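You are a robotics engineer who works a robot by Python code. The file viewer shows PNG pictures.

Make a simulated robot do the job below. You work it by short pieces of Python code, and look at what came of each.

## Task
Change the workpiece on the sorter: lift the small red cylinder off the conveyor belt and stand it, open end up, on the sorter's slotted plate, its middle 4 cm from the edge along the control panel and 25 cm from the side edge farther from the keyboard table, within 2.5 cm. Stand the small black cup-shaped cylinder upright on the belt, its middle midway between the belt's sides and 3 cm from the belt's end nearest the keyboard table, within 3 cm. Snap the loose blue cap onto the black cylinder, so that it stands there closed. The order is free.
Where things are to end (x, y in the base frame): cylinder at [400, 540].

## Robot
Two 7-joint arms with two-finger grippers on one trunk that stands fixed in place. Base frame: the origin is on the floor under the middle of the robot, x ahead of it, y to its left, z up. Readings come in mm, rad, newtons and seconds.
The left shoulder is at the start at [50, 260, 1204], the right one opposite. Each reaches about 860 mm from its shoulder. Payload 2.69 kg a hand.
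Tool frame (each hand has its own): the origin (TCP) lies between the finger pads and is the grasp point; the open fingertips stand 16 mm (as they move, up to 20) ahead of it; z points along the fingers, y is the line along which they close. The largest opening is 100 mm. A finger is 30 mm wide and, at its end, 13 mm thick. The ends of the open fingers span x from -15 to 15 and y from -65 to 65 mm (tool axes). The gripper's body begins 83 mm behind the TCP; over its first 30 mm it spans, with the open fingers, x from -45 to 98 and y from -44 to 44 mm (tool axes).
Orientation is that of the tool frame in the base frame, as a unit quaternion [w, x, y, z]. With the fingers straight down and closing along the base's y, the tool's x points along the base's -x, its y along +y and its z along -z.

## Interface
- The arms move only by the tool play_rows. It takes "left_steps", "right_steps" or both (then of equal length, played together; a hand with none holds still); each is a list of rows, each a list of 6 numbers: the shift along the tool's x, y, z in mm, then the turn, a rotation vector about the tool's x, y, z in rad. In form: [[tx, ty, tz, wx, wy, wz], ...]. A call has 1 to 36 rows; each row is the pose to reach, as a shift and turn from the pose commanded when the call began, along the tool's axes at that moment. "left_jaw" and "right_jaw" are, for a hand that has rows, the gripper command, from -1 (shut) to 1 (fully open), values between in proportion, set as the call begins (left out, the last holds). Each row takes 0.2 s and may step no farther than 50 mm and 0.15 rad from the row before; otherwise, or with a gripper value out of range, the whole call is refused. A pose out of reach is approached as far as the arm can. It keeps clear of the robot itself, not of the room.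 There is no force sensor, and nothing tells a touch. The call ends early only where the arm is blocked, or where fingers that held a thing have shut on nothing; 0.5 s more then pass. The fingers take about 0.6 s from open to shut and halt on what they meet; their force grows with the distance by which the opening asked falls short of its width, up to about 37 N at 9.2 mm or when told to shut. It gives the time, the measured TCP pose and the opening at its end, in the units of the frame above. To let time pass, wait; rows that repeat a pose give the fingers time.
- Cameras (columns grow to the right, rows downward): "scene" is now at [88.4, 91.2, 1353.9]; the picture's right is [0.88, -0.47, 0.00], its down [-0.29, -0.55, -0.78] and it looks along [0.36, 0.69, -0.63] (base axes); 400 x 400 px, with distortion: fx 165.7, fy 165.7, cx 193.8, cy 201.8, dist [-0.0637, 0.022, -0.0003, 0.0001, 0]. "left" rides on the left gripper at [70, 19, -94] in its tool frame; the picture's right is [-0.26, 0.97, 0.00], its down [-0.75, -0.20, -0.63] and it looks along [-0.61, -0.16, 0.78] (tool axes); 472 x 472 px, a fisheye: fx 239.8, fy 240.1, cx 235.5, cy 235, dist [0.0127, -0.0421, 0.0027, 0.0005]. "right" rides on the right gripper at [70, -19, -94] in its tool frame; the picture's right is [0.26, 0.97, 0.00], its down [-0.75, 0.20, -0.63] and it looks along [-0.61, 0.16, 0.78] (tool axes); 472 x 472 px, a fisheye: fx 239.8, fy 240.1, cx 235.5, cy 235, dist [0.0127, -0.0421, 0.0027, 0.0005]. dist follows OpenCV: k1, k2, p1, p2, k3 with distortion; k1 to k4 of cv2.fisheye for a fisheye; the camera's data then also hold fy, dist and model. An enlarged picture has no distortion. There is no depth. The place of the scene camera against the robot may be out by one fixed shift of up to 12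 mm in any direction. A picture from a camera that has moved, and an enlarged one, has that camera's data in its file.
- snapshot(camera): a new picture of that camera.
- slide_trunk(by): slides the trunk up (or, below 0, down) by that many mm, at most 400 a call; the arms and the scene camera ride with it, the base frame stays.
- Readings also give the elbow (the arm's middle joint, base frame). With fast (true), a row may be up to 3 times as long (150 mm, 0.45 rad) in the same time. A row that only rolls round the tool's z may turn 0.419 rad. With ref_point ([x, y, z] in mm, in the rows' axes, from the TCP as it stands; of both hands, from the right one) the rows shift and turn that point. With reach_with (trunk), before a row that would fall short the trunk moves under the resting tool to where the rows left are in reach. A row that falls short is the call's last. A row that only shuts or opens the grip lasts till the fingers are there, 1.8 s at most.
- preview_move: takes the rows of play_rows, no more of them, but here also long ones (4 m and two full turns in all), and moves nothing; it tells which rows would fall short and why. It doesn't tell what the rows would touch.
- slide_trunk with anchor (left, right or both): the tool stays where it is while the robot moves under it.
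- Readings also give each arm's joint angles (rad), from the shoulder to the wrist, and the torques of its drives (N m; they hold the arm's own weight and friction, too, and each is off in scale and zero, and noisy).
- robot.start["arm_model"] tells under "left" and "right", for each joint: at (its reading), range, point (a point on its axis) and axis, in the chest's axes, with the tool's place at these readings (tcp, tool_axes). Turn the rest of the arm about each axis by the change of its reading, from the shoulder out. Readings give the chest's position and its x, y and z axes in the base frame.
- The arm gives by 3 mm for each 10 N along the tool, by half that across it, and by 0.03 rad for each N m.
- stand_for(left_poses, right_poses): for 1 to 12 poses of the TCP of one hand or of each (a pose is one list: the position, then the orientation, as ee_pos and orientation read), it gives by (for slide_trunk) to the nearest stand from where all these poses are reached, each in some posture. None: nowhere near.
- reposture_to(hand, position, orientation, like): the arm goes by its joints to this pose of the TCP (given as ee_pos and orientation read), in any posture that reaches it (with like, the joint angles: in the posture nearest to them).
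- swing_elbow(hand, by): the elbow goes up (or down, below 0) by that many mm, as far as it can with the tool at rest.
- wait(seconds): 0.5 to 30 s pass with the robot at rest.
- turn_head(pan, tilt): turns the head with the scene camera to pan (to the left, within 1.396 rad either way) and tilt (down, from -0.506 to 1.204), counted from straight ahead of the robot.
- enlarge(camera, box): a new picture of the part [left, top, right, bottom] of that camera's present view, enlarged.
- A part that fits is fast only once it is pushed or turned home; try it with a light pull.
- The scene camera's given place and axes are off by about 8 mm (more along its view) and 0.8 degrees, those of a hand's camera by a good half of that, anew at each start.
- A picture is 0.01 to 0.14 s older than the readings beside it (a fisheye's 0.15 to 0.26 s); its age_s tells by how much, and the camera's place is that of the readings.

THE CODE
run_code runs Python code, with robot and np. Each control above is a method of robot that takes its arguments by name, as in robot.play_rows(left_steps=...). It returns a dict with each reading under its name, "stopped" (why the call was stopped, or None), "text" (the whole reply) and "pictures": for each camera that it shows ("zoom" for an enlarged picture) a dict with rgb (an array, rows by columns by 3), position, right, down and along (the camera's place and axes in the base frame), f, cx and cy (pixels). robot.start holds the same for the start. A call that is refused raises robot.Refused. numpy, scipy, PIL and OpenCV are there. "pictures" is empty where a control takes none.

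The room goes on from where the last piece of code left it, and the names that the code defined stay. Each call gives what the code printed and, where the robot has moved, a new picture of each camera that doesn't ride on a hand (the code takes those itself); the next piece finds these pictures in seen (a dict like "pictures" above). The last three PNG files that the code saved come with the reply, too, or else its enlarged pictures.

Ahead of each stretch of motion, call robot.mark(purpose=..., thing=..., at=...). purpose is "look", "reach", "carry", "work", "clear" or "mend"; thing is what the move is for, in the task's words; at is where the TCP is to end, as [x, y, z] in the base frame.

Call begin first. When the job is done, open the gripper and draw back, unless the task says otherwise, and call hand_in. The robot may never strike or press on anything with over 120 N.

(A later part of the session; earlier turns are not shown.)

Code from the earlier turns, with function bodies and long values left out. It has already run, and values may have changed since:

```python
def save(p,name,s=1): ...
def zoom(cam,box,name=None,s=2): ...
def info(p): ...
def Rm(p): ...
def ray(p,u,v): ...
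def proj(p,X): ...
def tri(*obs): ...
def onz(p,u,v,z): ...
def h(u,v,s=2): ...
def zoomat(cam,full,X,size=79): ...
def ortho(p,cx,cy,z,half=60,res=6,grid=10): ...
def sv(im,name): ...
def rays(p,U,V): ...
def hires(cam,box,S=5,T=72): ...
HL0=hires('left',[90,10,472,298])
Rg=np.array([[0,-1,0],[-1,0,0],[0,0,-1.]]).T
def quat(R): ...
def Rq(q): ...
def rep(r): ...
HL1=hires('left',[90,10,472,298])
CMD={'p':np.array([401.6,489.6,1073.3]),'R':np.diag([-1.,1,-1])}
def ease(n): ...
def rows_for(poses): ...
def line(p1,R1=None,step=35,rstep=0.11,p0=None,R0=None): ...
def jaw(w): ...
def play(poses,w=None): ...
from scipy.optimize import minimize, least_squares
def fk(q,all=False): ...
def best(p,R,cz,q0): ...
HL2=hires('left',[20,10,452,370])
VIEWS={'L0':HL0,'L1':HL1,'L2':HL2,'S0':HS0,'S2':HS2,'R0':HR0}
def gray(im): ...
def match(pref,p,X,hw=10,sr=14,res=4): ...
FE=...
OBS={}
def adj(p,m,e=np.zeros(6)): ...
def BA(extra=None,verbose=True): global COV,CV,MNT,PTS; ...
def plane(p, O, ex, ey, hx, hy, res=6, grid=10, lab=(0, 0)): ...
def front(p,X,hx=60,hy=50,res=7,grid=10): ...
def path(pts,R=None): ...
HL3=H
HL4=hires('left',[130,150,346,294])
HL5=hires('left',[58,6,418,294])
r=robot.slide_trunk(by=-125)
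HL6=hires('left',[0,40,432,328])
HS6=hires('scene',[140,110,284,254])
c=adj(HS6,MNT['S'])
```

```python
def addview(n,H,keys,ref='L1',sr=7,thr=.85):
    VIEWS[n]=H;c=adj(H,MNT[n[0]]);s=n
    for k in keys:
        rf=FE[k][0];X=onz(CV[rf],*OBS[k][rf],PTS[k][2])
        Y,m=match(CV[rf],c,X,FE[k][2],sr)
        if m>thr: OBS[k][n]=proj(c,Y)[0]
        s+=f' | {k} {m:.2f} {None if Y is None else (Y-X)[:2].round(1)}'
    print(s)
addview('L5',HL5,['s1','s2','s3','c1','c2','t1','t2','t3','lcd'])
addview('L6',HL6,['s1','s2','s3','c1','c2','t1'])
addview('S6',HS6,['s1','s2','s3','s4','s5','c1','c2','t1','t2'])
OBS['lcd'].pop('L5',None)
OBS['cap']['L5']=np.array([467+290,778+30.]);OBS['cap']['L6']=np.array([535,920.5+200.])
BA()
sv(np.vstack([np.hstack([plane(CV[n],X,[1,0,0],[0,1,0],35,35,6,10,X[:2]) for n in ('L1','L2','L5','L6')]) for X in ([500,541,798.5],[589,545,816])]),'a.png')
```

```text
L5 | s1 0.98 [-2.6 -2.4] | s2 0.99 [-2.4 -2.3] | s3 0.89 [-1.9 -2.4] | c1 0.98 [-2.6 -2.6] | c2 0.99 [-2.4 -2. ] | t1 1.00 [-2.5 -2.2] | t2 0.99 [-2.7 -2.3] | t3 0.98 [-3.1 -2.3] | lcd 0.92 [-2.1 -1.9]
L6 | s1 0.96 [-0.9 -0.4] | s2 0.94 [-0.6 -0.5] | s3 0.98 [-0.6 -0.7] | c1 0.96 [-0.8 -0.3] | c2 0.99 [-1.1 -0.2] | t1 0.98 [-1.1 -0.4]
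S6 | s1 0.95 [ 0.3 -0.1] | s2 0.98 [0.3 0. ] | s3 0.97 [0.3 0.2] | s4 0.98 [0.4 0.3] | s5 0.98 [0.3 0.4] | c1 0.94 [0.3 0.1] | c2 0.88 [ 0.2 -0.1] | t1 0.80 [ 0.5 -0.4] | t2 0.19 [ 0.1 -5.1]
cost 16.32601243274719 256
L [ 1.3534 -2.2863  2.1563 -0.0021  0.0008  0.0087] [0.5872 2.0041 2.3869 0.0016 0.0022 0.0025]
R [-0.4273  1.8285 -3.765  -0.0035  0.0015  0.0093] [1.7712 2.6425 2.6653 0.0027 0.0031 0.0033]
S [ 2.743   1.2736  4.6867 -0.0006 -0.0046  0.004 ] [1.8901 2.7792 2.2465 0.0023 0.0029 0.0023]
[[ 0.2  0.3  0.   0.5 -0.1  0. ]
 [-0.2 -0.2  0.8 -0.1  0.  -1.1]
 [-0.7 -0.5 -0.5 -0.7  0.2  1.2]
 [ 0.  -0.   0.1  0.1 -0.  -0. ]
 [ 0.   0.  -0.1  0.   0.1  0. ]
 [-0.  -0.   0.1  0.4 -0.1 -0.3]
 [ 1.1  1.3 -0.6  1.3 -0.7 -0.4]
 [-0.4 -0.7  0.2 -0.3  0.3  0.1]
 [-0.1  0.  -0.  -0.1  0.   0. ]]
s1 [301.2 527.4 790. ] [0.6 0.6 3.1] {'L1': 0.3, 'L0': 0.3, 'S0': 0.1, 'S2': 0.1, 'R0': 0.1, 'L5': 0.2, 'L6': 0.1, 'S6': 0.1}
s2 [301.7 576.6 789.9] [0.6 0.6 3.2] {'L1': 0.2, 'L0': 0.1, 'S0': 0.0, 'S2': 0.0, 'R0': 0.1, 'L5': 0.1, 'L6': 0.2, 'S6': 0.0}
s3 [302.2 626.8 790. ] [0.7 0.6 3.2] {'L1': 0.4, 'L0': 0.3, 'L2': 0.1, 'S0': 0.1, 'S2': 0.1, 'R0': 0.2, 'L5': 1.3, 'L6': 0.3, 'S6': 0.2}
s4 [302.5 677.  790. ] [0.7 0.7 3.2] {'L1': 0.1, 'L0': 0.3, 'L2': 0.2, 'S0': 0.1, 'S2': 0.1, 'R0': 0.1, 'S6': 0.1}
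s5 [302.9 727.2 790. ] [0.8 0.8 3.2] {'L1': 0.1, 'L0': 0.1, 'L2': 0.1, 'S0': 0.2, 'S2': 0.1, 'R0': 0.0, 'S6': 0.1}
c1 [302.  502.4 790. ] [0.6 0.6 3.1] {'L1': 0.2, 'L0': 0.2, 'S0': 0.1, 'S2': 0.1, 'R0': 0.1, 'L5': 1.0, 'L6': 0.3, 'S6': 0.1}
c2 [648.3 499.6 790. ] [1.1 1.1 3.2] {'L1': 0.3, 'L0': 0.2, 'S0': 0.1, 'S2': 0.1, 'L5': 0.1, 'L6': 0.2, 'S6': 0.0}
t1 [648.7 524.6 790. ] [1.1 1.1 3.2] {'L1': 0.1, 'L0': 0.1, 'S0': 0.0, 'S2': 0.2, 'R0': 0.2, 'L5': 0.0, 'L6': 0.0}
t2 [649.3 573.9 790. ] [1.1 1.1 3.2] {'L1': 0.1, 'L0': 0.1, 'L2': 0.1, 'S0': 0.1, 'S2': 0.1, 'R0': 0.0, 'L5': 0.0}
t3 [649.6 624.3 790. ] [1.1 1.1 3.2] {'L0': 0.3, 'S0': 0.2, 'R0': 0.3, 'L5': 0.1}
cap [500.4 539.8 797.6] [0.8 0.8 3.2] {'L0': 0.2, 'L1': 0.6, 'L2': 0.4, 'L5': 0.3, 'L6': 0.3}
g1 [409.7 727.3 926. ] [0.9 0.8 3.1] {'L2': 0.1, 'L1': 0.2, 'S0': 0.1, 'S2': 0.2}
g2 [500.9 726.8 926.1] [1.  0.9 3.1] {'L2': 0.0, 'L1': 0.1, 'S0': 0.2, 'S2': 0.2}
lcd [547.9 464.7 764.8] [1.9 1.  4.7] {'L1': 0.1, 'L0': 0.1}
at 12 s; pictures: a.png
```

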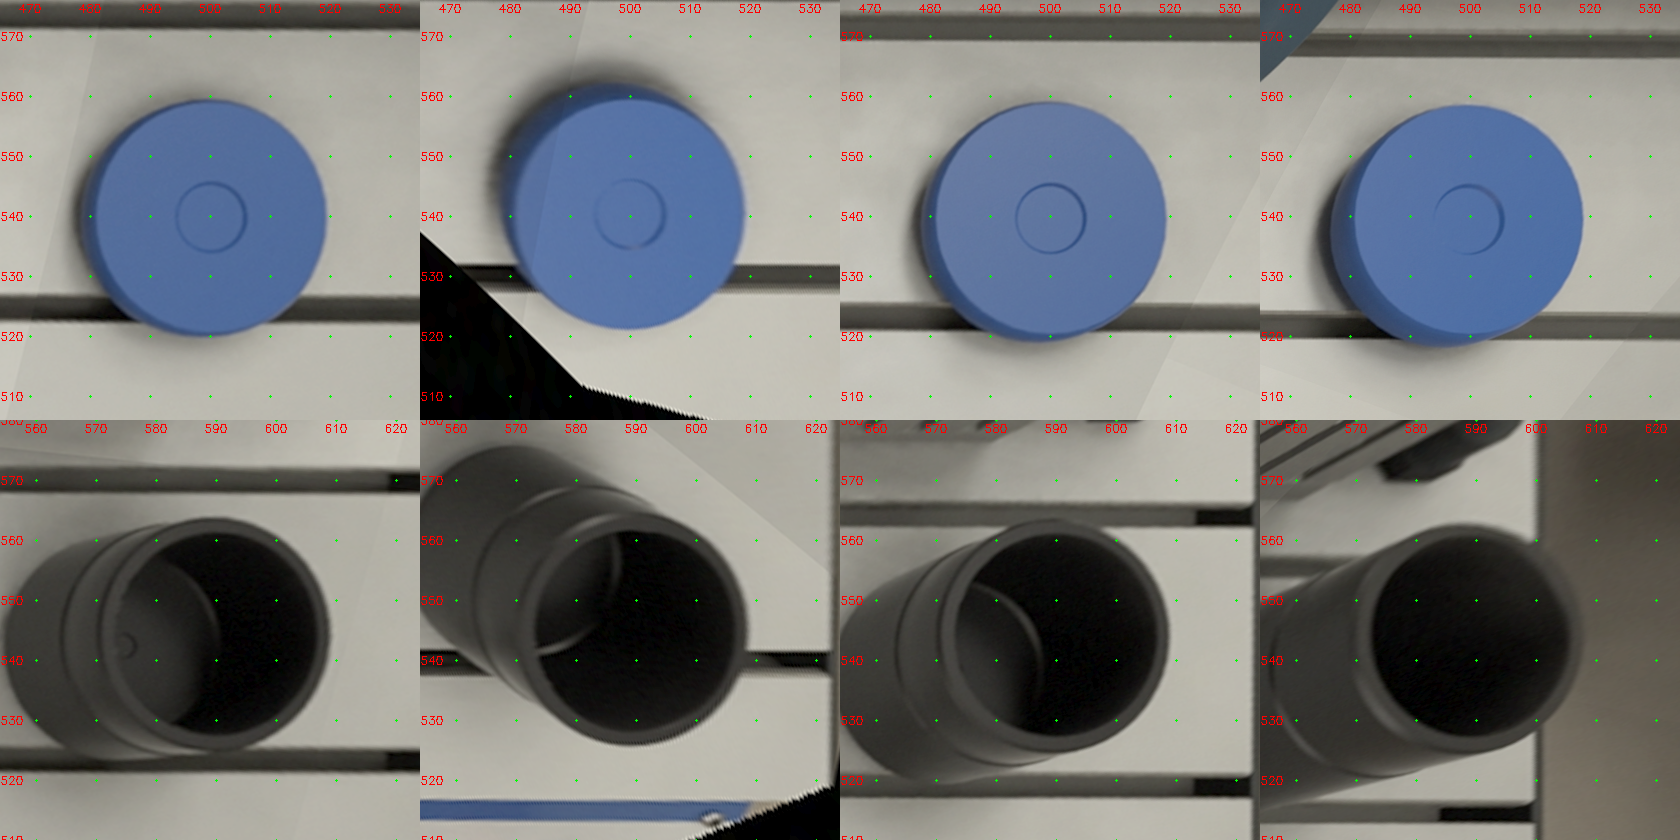

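```python
robot.mark(purpose='carry',thing='small red cylinder',at=[400,541,813])
r=play(path([[400,541.5,831],[400,541,821],[400,541,815.5],[400,541,813]]))
HL7=hires('left',[0,40,432,328]); HL7['r']=r
HS7=hires('scene',[176,130,248,202]); HS7['r']=r
addview('L7',HL7,['s1','s2','s3','c1','c2','t1'])
print(HS7['position'],HS6['position'],Rm(HS7)-Rm(HS6))
c=dict(CV['S6']);c['rgb']=HS7['rgb']
sv(np.hstack([front(c,[400,541,815],55,45,8),HL7['rgb'][800:1520,650:1730]]),'a.png')
```

```text
{'stopped': None, 't': 13.0, 'left_ee_pos': [399.7, 539.9, 814.4], 'left_orientation': [0.0, 0.708, -0.706, 0.002], 'left_gripper_width': 40.0, 'left_joint angles': [-0.141, 2.037, -0.086, 1.728, 2.009, -1.283, 1.679], 'left_joint torques': [6.09, 12.66, 6.93, -2.71, -0.06, 0.07, -0.07], 'left_elbow': [88.1, 555.3, 1099.6], 'chest position': [-0.3, -1.4, 957.7]}
cmd [400. 541. 813.] err [-0.3 -1.1  1.4]
L7 | s1 0.97 [ 0.4 -0.5] | s2 0.97 [ 0.3 -1.2] | s3 0.98 [ 0.3 -1.7] | c1 0.98 [ 0.4 -0. ] | c2 1.00 [5.2 1.5] | t1 0.87 [-4.6 -0.7]
[  88.3   91.1 1108.7] [  88.4   91.2 1108.6] [[ 0.      0.      0.0001]
 [-0.0001  0.      0.    ]
 [ 0.0001  0.      0.    ]]
at 13 s; pictures: scene, a.png
```

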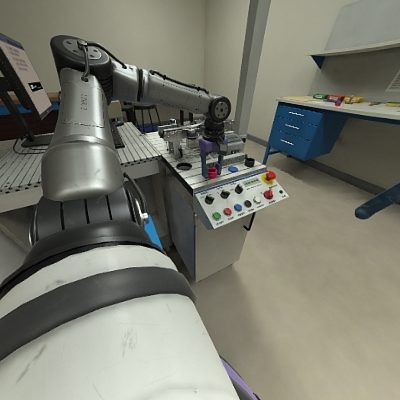

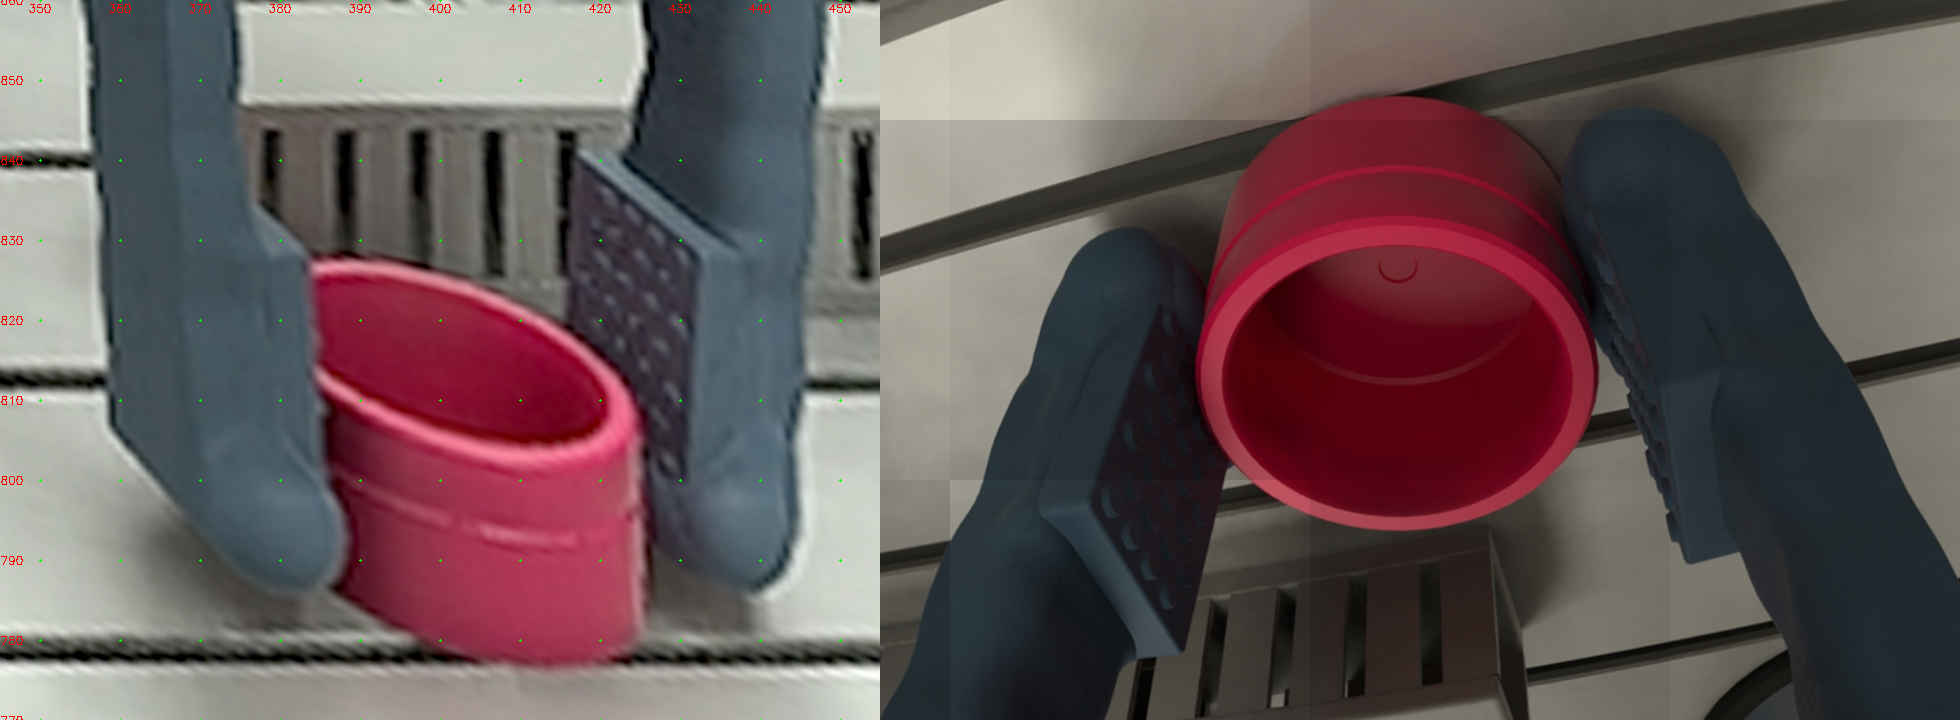

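```python
for k in ('c2','t1'): OBS[k].pop('L7',None)
robot.mark(purpose='clear',thing='small red cylinder',at=[400,541,848])
r=play(path([[400,541,813]]),w=56)
robot.mark(purpose='reach',thing='blue cap',at=[500.4,539.8,810])
r=play(path([[400,541,821],[400,541,838],[409,541,851],[436,540.7,854],[468,540.3,850],[491,540,840],[500.4,539.8,828]]))
HL8=hires('left',[20,80,452,296]); HL8['r']=r
HS8=hires('scene',[190,140,262,212]); HS8['r']=r
def SC(H):
    c=dict(CV['S6']);c['rgb']=H['rgb'];return c
sv(HL8['rgb'][400:1480,100:2260],'a.png')
sv(np.hstack([front(SC(HS8),[400,541,810],35,40,8),front(SC(HS8),[500,540,810],65,40,8)]),'b.png')
```

```text
{'stopped': None, 't': 13.8, 'left_ee_pos': [399.9, 540.2, 810.7], 'left_orientation': [0.001, 0.708, -0.706, 0.001], 'left_gripper_width': 55.7, 'left_joint angles': [-0.145, 2.035, -0.087, 1.73, 2.005, -1.278, 1.681], 'left_joint torques': [7.92, 13.37, 7.08, -2.8, -0.1, 0.03, -0.06], 'left_elbow': [91.6, 554.6, 1098.6], 'chest position': [-0.2, -1.3, 957.6]}
cmd [400. 541. 813.] err [-0.1 -0.8 -2.3]
{'stopped': None, 't': 15.7, 'left_ee_pos': [499.4, 539.4, 826.5], 'left_orientation': [0.001, 0.707, -0.707, 0.0], 'left_gripper_width': 55.7, 'left_joint angles': [-0.649, 2.229, 0.279, 1.337, 2.206, -1.283, 1.553], 'left_joint torques': [12.15, 9.73, 5.76, -3.86, -0.18, 0.07, -0.05], 'left_elbow': [190.2, 521.7, 1111.1], 'chest position': [-0.3, -1.4, 957.7]}
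cmd [500.4 539.8 828. ] err [-1.  -0.4 -1.5]
at 16 s; pictures: scene, b.png
```

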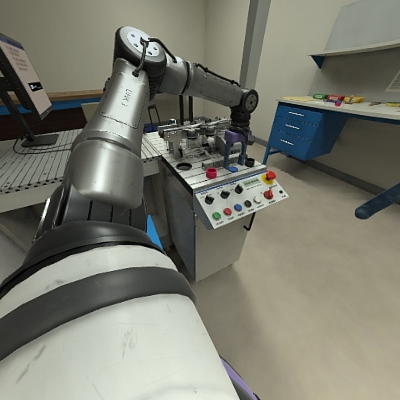

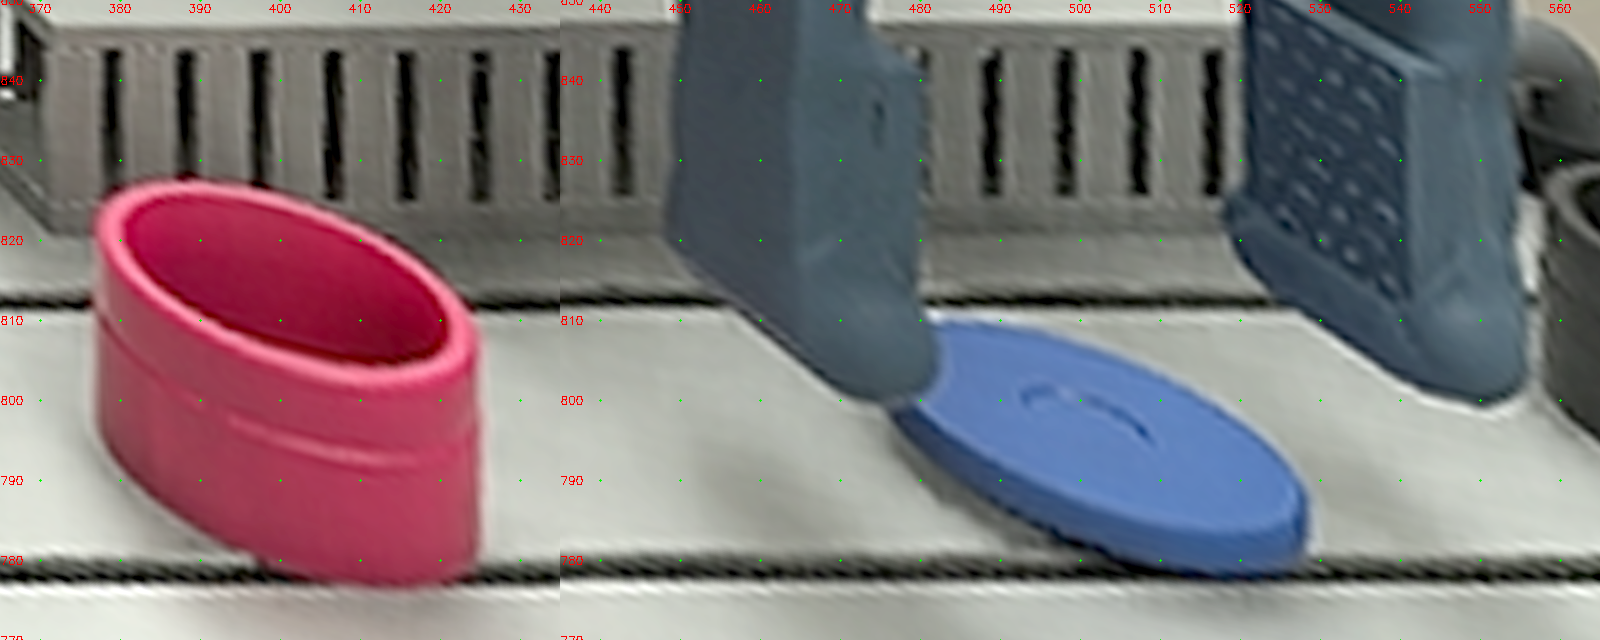

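```python
from scipy.ndimage import map_coordinates, gaussian_filter1d
def sample(p,X):
    uv=proj(p,X.reshape(-1,3))
    return np.stack([map_coordinates(p['rgb'][...,c],[uv[:,1],uv[:,0]],order=1,output=float) for c in range(3)],-1).reshape(*X.shape[:-1],3)
def edges(p,C,r,angs,w=1.2,sign=0,wt=None):
    out=[];rs=np.arange(r-w,r+w,0.04)
    for a in np.radians(angs):
        X=np.array(C)+rs[:,None]*np.array([np.cos(a),np.sin(a),0])
        T=np.array([-np.sin(a),np.cos(a),0])
        s=np.mean([sample(p,X+T*t) for t in(-.3,0,.3)],0)
        g=gaussian_filter1d(s,3,axis=0,order=1)
        g=np.linalg.norm(g,axis=1) if sign==0 else sign*(g@(np.ones(3) if wt is None else np.array(wt)))
        i=g.argmax()
        if 2<i<len(rs)-3: out.append(X[i])
    return np.array(out)
def circ(p,C,r,angs=range(0,360,5),w=1.2,sign=0,wt=None,it=2):
    C=np.array(C,float)
    for _ in range(it):
        E=edges(p,C,r,list(angs),w,sign,wt)
        s=least_squares(lambda x:np.hypot(E[:,0]-x[0],E[:,1]-x[1])-x[2],[C[0],C[1],r],loss='cauchy',f_scale=.1)
        C[:2],r=s.x[:2],s.x[2];w=min(w,.6)
    return C.round(2),round(r,2),round(float(np.median(abs(s.fun))),3),len(E)
# camera in a tool-centred frame with base-parallel axes
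Rt0=np.diag([-1.,1,-1])
def TC(H):
    q=dict(H);q['position']=Rg@np.array([70.3,18.8,-94.]);R=Rg@Rt0.T@Rm(HL0);q['right'],q['down'],q['along']=R.T
    return adj(q,MNT['L'])
print(Rt0.T@Rm(HL0))
for n,H in [('L0',HL0),('L1',HL1),('L2',HL2),('L3',HL3),('L5',HL5),('L6',HL6),('L7',HL7),('L8',HL8)]:
    print(n,(Rq(H['r']['left_orientation']).T@(H['position']-np.array(H['r']['left_ee_pos']))).round(1))
def top(p,X,hx=40,hy=35,res=8): return plane(p,X,[1,0,0],[0,1,0],hx,hy,res,10,X[:2])
sv(np.vstack([np.hstack([top(TC(HL7),[0,0,2],50),top(TC(HL7),[0,0,-12.5],50)]),np.hstack([top(TC(HL8),[0,0,-29.5],50),top(TC(HL8),[0,0,-12.3],50)])]),'c.png')
```

```text
[[-0.2588 -0.7502 -0.6084]
 [ 0.966  -0.2008 -0.1632]
 [ 0.0003 -0.6299  0.7766]]
L0 [ 71.3  19.  -94.4]
L1 [ 70.4  18.7 -94.1]
L2 [ 70.9  17.4 -94.3]
L3 [ 69.7  19.6 -92.8]
L5 [ 72.8  19.6 -94.5]
L6 [ 69.4  18.3 -94.4]
L7 [ 70.1  18.7 -92.8]
L8 [ 71.8  18.4 -95.1]
at 16 s; pictures: c.png
```

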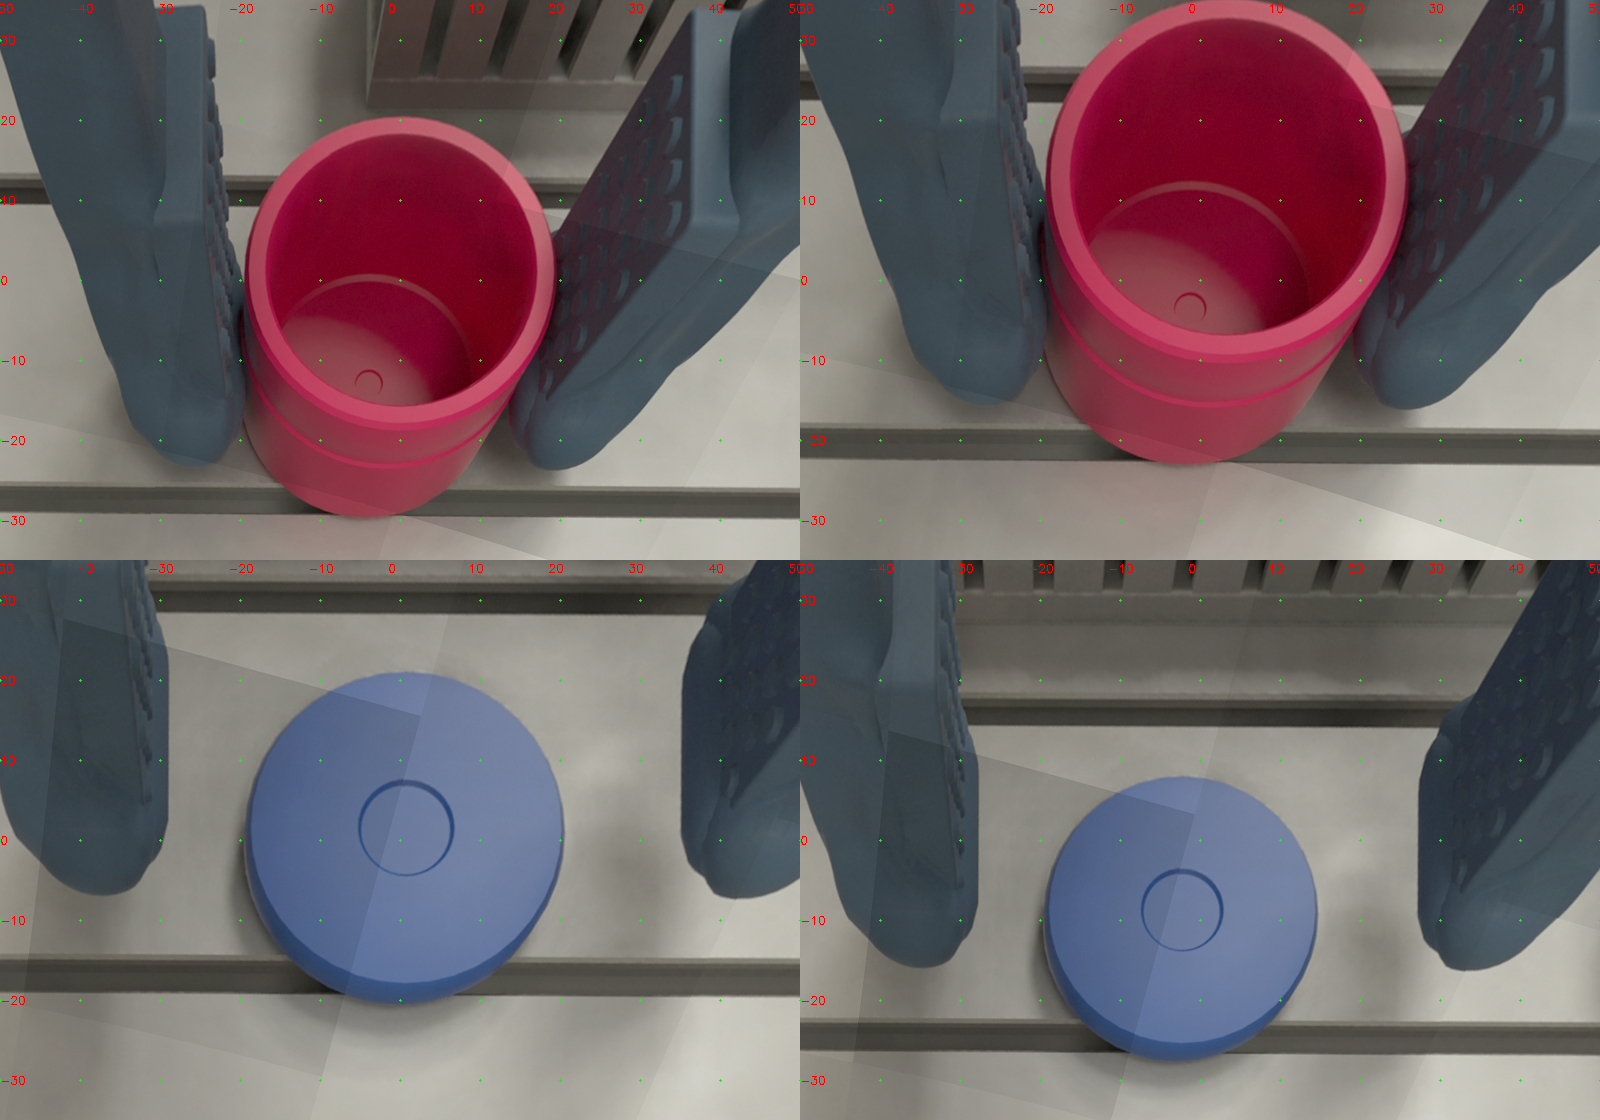

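```python
def platez(H,xs,z0,y1,y2):
    # depth of the plate in the tool frame from the near edges of two slots
    c=TC(H);out=[]
    for x in xs:
        ys=[]
        for y in(y1,y2):
            t=np.arange(y-2.5,y+2.5,.02);s=np.mean([sample(c,np.stack([np.full_like(t,x+d),t,np.full_like(t,z0)],1)).sum(1) for d in np.arange(-1,1.1,.25)],0)
            ys.append(t[gaussian_filter1d(s,5,order=1).argmin()])
        k=50/(ys[1]-ys[0]);o=c['position'];out.append([x,o[2]+(z0-o[2])*k,o[1]+(ys[0]-o[1])*k])
    return np.array(out).round(2)
print(platez(HL8,[-24,-15,15,28],-35.8,-16.5,33.5))
robot.mark(purpose='reach',thing='blue cap',at=[500.8,540.2,812])
r=play(path([[500.7,540.1,820],[500.8,540.2,814.5],[500.8,540.2,812]]))
HL9=hires('left',[92,100,380,316]); HL9['r']=r
HS9=hires('scene',[190,140,262,212]); HS9['r']=r
print(platez(HL9,[-24,-19,19,26],-20,-17,33))
sv(np.hstack([top(TC(HL9),[0,0,-12.3],50,40),front(SC(HS9),[500,540,810],65,40,8)]),'a.png')
```

```text
[[-24.   -35.65 -16.58]
 [-15.   -35.55 -16.71]
 [ 15.   -35.4  -16.99]
 [ 28.   -35.25 -17.15]]
{'stopped': None, 't': 16.5, 'left_ee_pos': [501.4, 540.6, 810.5], 'left_orientation': [0.0, 0.709, -0.706, 0.001], 'left_gripper_width': 55.7, 'left_joint angles': [-0.682, 2.222, 0.281, 1.342, 2.199, -1.248, 1.555], 'left_joint torques': [12.09, 9.56, 6.02, -3.65, -0.15, 0.06, -0.06], 'left_elbow': [194.7, 520.9, 1103.7], 'chest position': [-0.2, -1.3, 957.7]}
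cmd [500.8 540.2 812. ] err [ 0.6  0.4 -1.5]
[[-24.   -20.98 -17.29]
 [-19.   -20.94 -17.37]
 [ 19.   -20.98 -17.7 ]
 [ 26.   -20.98 -17.76]]
at 17 s; pictures: scene, a.png
```

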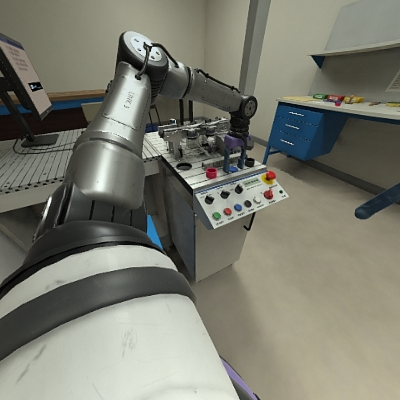

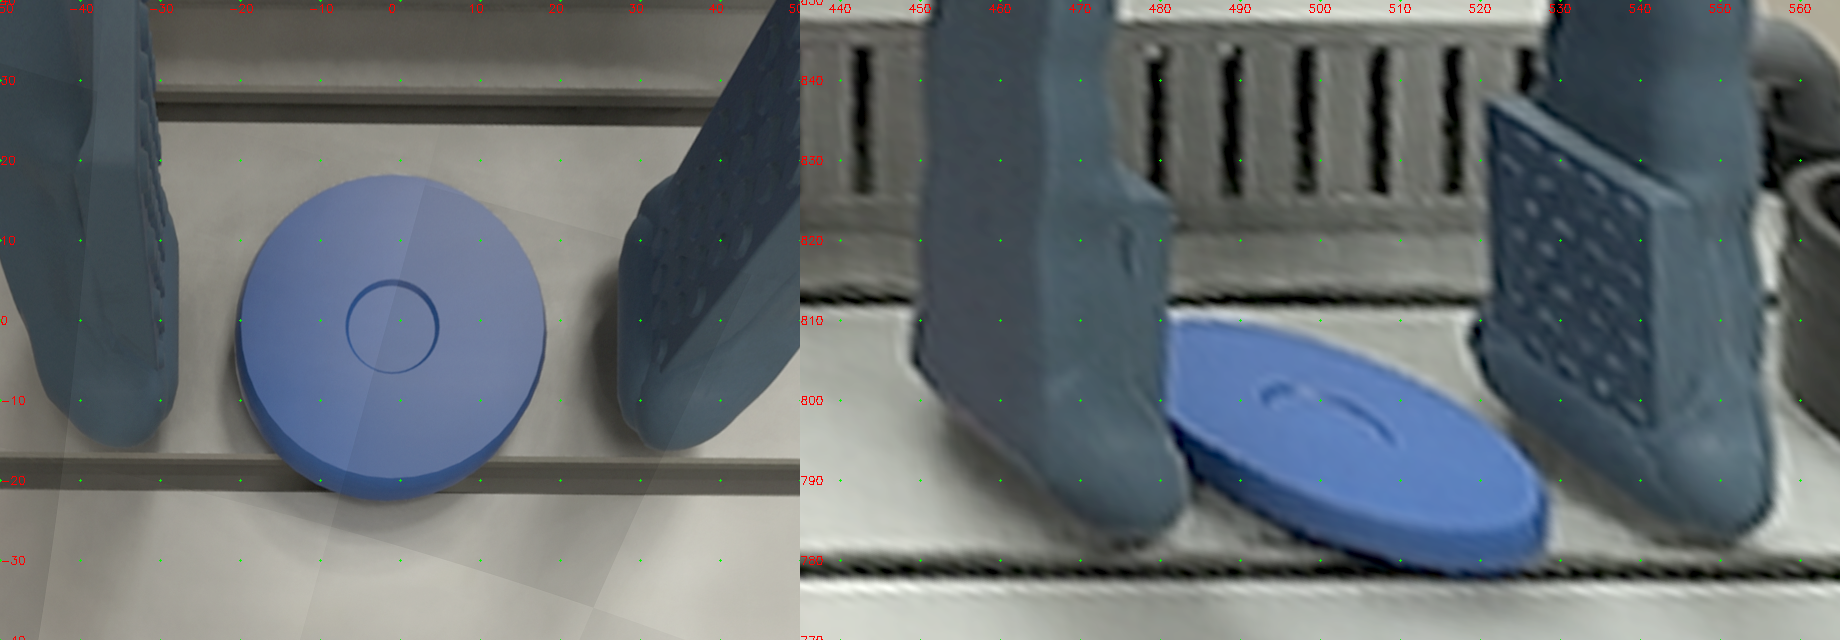

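```python
HL9b=hires('left',[92,100,380,316])
print(HL8['position'],HL9['position'],HL9b['position'],HL9b['age_s'])
print(platez(HL9b,[-24,-19,19,26],-20,-17,33))
for H,z,c in [(HL8,-28,[.5,.7]),(HL9,-13.5,[-.8,0]),(HL9b,-13.5,[-.8,0])]:
    print(circ(TC(H),[*c,z],19.25,w=.8))
print(Rm(HL8),Rm(HL9b))
sv(np.vstack([np.hstack([front(SC(HS8),[535,540,815],25,40,12),front(SC(HS9),[535,540,815],25,40,12),front(SC(HS7),[430,541,815],25,40,12)])]),'a.png')
```

```text
[481.1 467.7 921.7] [482.3 469.3 904.6] [482.3 469.3 904.6] 0.183
[[-24.   -20.98 -17.29]
 [-19.   -20.98 -17.35]
 [ 19.   -20.98 -17.7 ]
 [ 26.   -20.98 -17.76]]
(array([  0.55,   0.71, -28.  ]), np.float64(19.21), 0.042, 72)
(array([ -0.7 ,   0.03, -13.5 ]), np.float64(19.17), 0.037, 72)
(array([ -0.71,   0.03, -13.5 ]), np.float64(19.17), 0.042, 72)
[[-0.9668  0.1989  0.1606]
 [ 0.2558  0.7524  0.607 ]
 [-0.0001  0.6278 -0.7783]] [[-0.967   0.1978  0.1606]
 [ 0.2548  0.7526  0.6072]
 [-0.0008  0.6281 -0.7781]]
at 17 s; pictures: a.png
```

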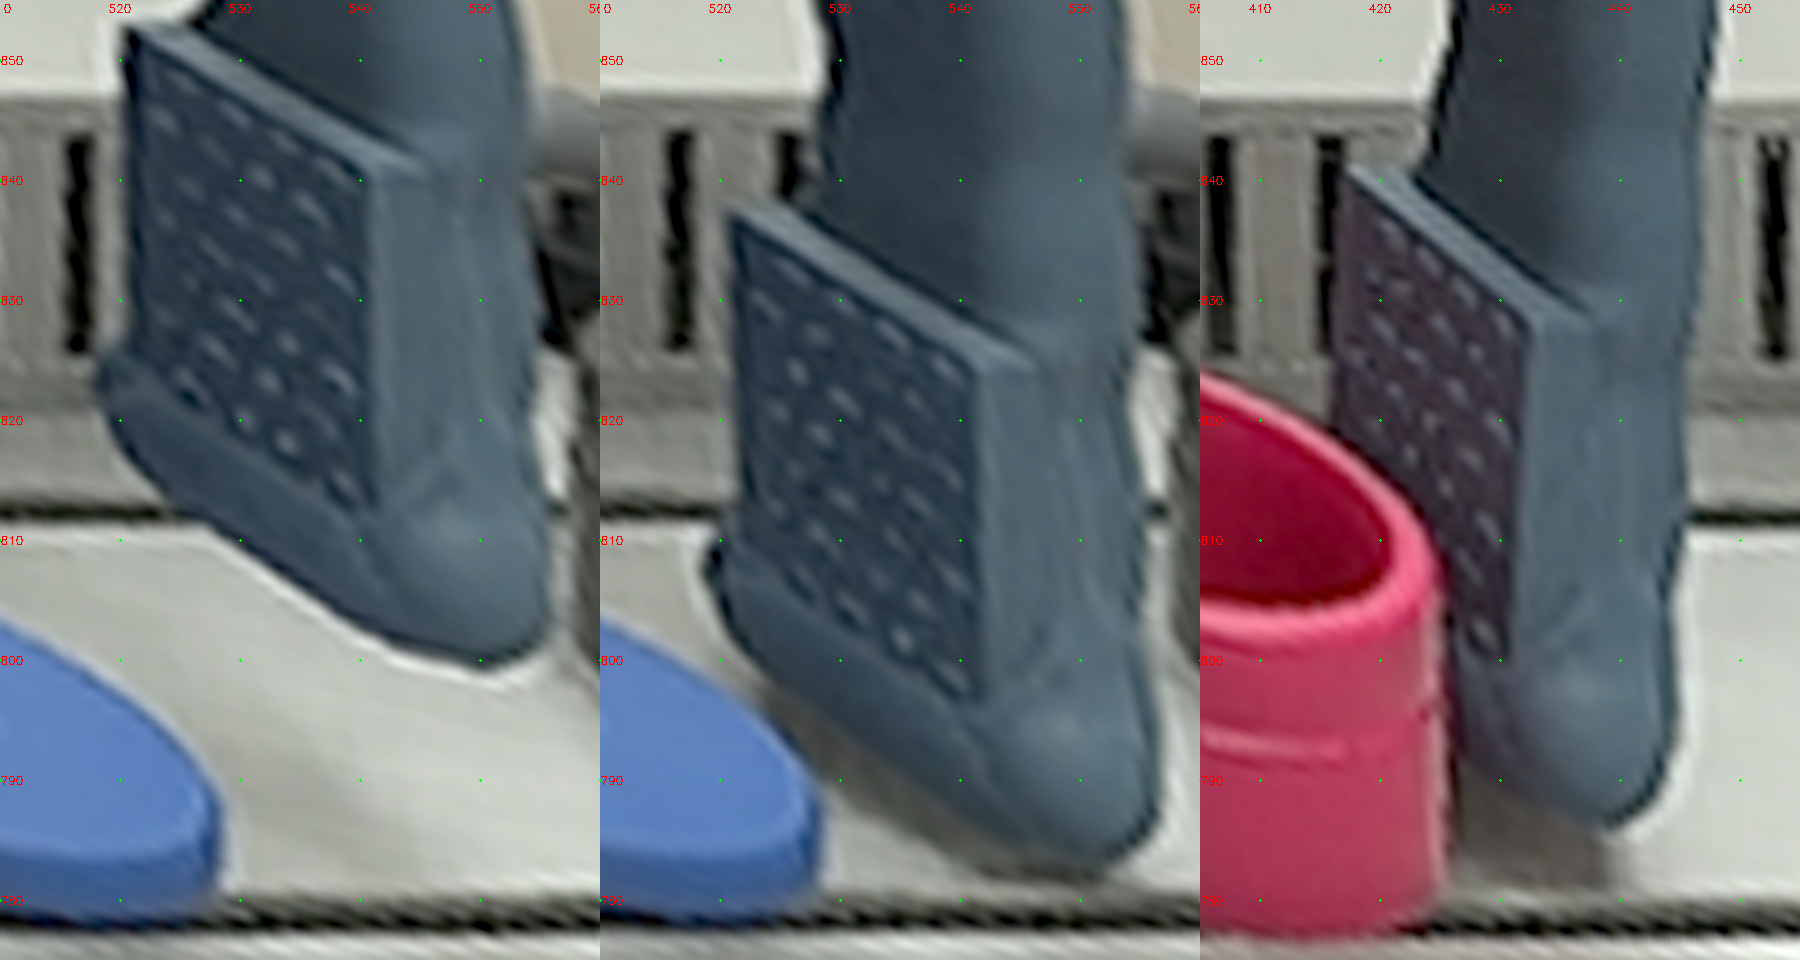

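```python
r=play(path([[500.8,540.2,812.2]]),w=30)
HL10=hires('left',[92,100,380,316]); HL10['r']=r
HS10=hires('scene',[190,140,262,212]); HS10['r']=r
print(platez(HL10,[-24,-19,19,26],-20,-17,33))
print(circ(TC(HL10),[-.2,0,-12],19.25,angs=list(range(30,150,5))+list(range(210,330,5)),w=1.2))
sv(np.hstack([top(TC(HL10),[0,0,-12.3],50,40),front(SC(HS10),[500,540,810],65,40,8)]),'a.png')
```

```text
{'stopped': None, 't': 17.1, 'left_ee_pos': [501.3, 540.6, 810.5], 'left_orientation': [0.0, 0.709, -0.706, 0.001], 'left_gripper_width': 40.1, 'left_joint angles': [-0.681, 2.222, 0.281, 1.342, 2.199, -1.248, 1.557], 'left_joint torques': [11.98, 9.95, 6.27, -3.85, -0.07, -0.03, -0.08], 'left_elbow': [194.7, 520.9, 1103.7], 'chest position': [-0.2, -1.3, 957.7]}
cmd [500.8 540.2 812.2] err [ 0.5  0.4 -1.7]
[[-24.   -15.53 -18.94]
 [-19.   -19.69 -16.95]
 [ 19.   -19.69 -17.31]
 [ 26.   -19.69 -17.37]]
(array([  0.26,   0.63, -12.  ]), np.float64(19.34), 0.074, 48)
at 17 s; pictures: scene, a.png
```

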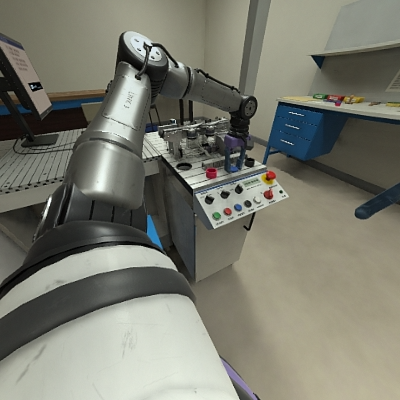

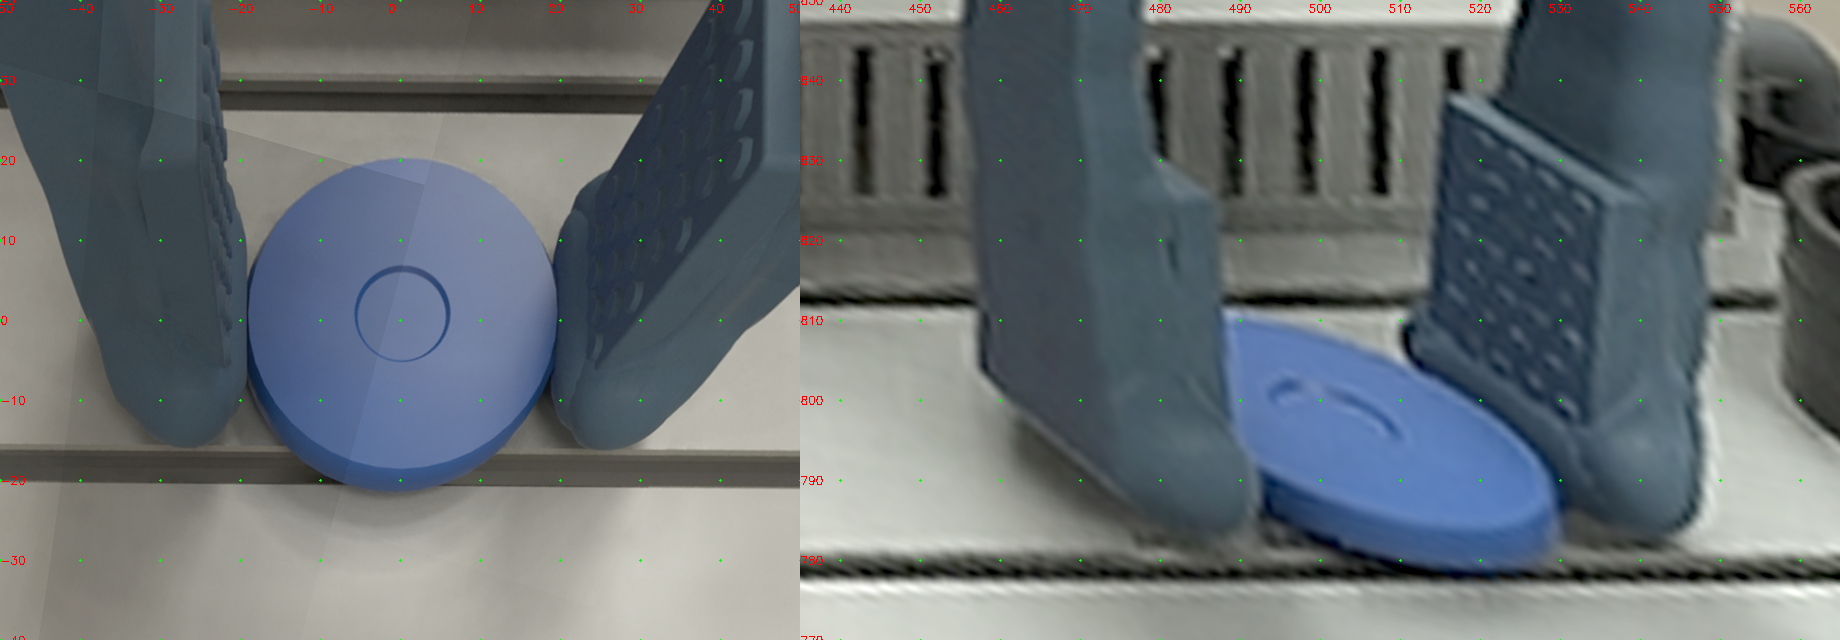

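```python
robot.mark(purpose='carry',thing='blue cap',at=[590.3,544,832])
r=play(path([[500.8,540.2,818],[502,540.3,834],[512,540.8,852],[536,541.8,861],[563,543,862],[582,543.7,858],[589.5,544,853],[590.2,544,851]]))
HL11=hires('left',[20,100,380,316]); HL11['r']=r
HS11=hires('scene',[205,125,277,197]); HS11['r']=r
print(HL11['position'])
print(platez(HL11,[-50,-40,40,50],-59,-21,29))
CA=list(range(30,150,5))+list(range(210,330,5))
print(circ(TC(HL11),[.2,.6,-12],19.25,angs=CA,w=1.2))
sv(np.hstack([top(TC(HL11),[0,0,-34],50,40),front(SC(HS11),[590,544,825],65,40,8)]),'a.png')
```

```text
{'stopped': None, 't': 19.2, 'left_ee_pos': [590.7, 543.6, 849.9], 'left_orientation': [0.0, 0.709, -0.706, 0.001], 'left_gripper_width': 40.1, 'left_joint angles': [-1.016, 2.454, 0.475, 0.766, 2.379, -1.443, 1.358], 'left_joint torques': [15.42, 6.44, 4.45, -5.19, -0.01, -0.1, -0.14], 'left_elbow': [277.3, 463.6, 1081.5], 'chest position': [-0.2, -1.3, 957.7]}
cmd [590.2 544.  851. ] err [ 0.5 -0.4 -1.1]
[571.8 473.3 944.8]
[[-50.   -59.36 -20.12]
 [-40.   -59.3  -20.22]
 [ 40.   -57.16 -21.56]
 [ 50.   -59.3  -20.84]]
(array([  0.29,   0.69, -12.  ]), np.float64(19.37), 0.057, 48)
at 19 s; pictures: scene, a.png
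```

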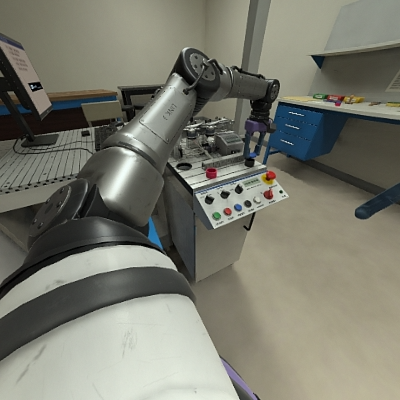

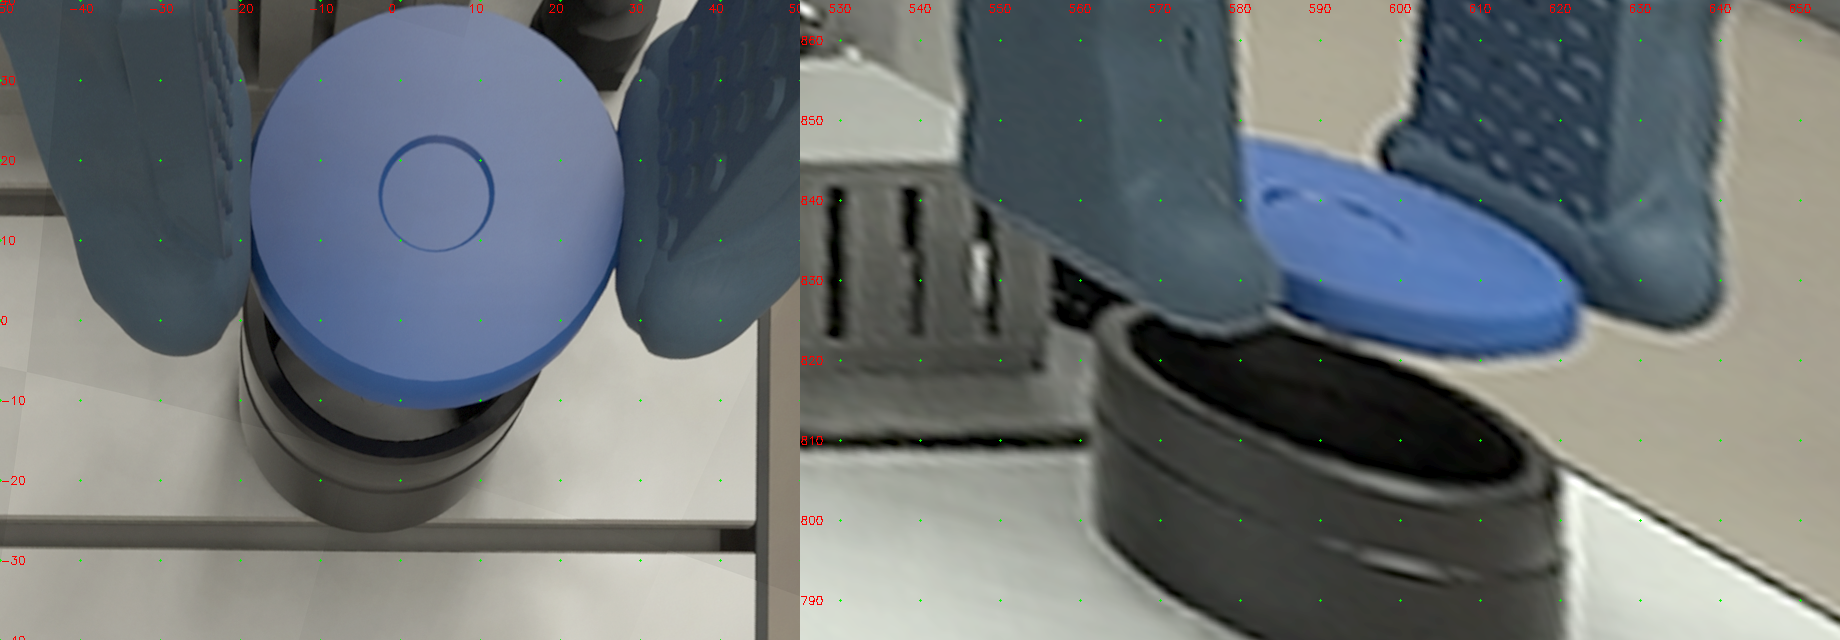

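```python
c=TC(HL11)
print('red inner',circ(TC(HL7),[.1,1.3,2],17,w=.8), platez(HL7,[-45,-40,35,45],-23,-18,32))
print('black inner L5',circ(CV['L5'],[590.3,544.3,815],17,w=.9,sign=1))
print('black inner L1',circ(CV['L1'],[590.3,544.3,815],17,w=.9,sign=1,angs=range(-120,120,5)))
print('black inner L6',circ(CV['L6'],[590.3,544.3,815],17,w=.9,sign=1))
print('bottom',circ(c,[0,1,-59.3],20,angs=range(185,325,4),w=1.5,sign=1))
print('inner',circ(c,[0,1.7,-34.3],17,angs=range(200,290,3),w=1.,sign=-1))
print('outer',circ(c,[0,1.7,-34.3],19,angs=range(190,320,3),w=1.,sign=1))
def br(im): return (255*(im/255.)**.75).astype(np.uint8)
sv(np.hstack([br(top(c,[0,0,-34.3],30,30,12)),br(top(c,[0,0,-59.3],30,30,12))]),'a.png')
```

```text
red inner (array([0.18, 1.24, 2.  ]), np.float64(17.0), 0.032, 72) [[-45.   -29.25 -14.71]
 [-40.   -22.01 -18.1 ]
 [ 35.   -19.77 -19.72]
 [ 45.   -25.99 -16.95]]
black inner L5 (array([590.88, 544.39, 815.  ]), np.float64(16.96), 0.041, 72)
black inner L1 (array([590.82, 544.43, 815.  ]), np.float64(16.93), 0.041, 48)
black inner L6 (array([590.85, 544.49, 815.  ]), np.float64(16.81), 0.085, 72)
bottom (array([  0.02,   2.29, -59.3 ]), np.float64(20.04), 0.03, 35)
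inner (array([ -0.14,   1.41, -34.3 ]), np.float64(16.37), 0.003, 30)
outer (array([  0.3 ,   3.17, -34.3 ]), np.float64(20.34), 0.119, 44)
at 19 s; pictures: a.png
```

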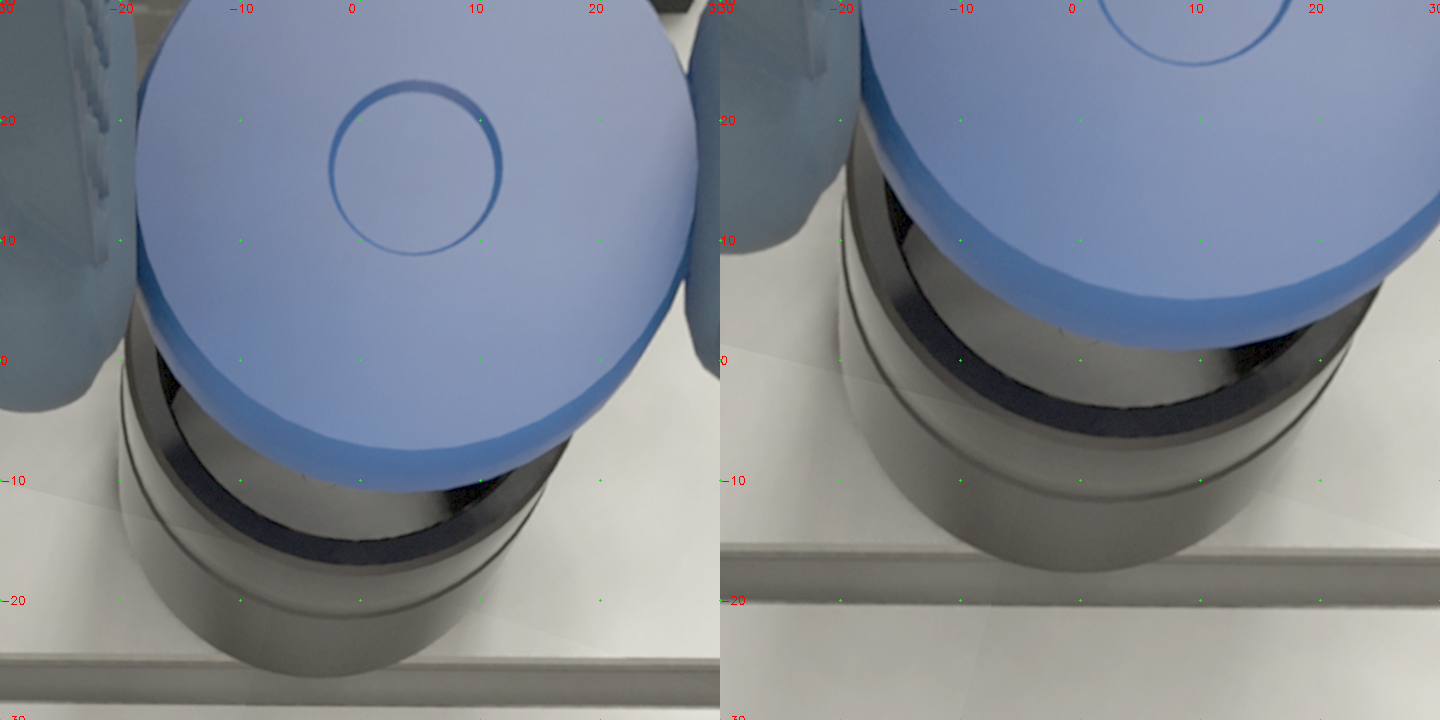

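```python
r=play(path([[590,545.3,845],[590,545.5,840],[590,545.5,838.3],[590,545.5,838]]))
HL12=hires('left',[92,100,380,316]); HL12['r']=r
HS12=hires('scene',[205,125,277,197]); HS12['r']=r
c=TC(HL12)
pz=platez(HL12,[-60,-55,-50,52,55],-46.3,-21.5,28.5);print(pz)
print('cap',circ(c,[.2,.6,-12],19.25,angs=CA,w=1.2))
print('bottom',circ(c,[0,.7,-46.3],20,angs=range(190,320,4),w=1.5,sign=1))
sv(np.hstack([top(c,[0,0,-46.3],65,40),front(SC(HS12),[590,544,820],55,40,8)]),'a.png')
```

```text
{'stopped': None, 't': 20.0, 'left_ee_pos': [591.2, 545.5, 837.1], 'left_orientation': [0.001, 0.709, -0.706, 0.0], 'left_gripper_width': 40.1, 'left_joint angles': [-1.035, 2.445, 0.476, 0.777, 2.377, -1.419, 1.36], 'left_joint torques': [15.93, 5.51, 4.42, -4.72, -0.13, 0.05, -0.05], 'left_elbow': [281.5, 464.3, 1076.2], 'chest position': [-0.2, -1.3, 957.7]}
cmd [590.  545.5 838. ] err [ 1.2  0.  -0.9]
[[-60.   -47.57 -21.65]
 [-55.   -47.63 -21.67]
 [-50.   -47.41 -21.85]
 [ 52.   -37.42 -26.05]
 [ 55.   -42.56 -24.31]]
cap (array([  0.29,   0.68, -12.  ]), np.float64(19.36), 0.058, 48)
bottom (array([ -0.24,  -0.07, -46.3 ]), np.float64(19.83), 0.025, 33)
at 20 s; pictures: scene, a.png
```

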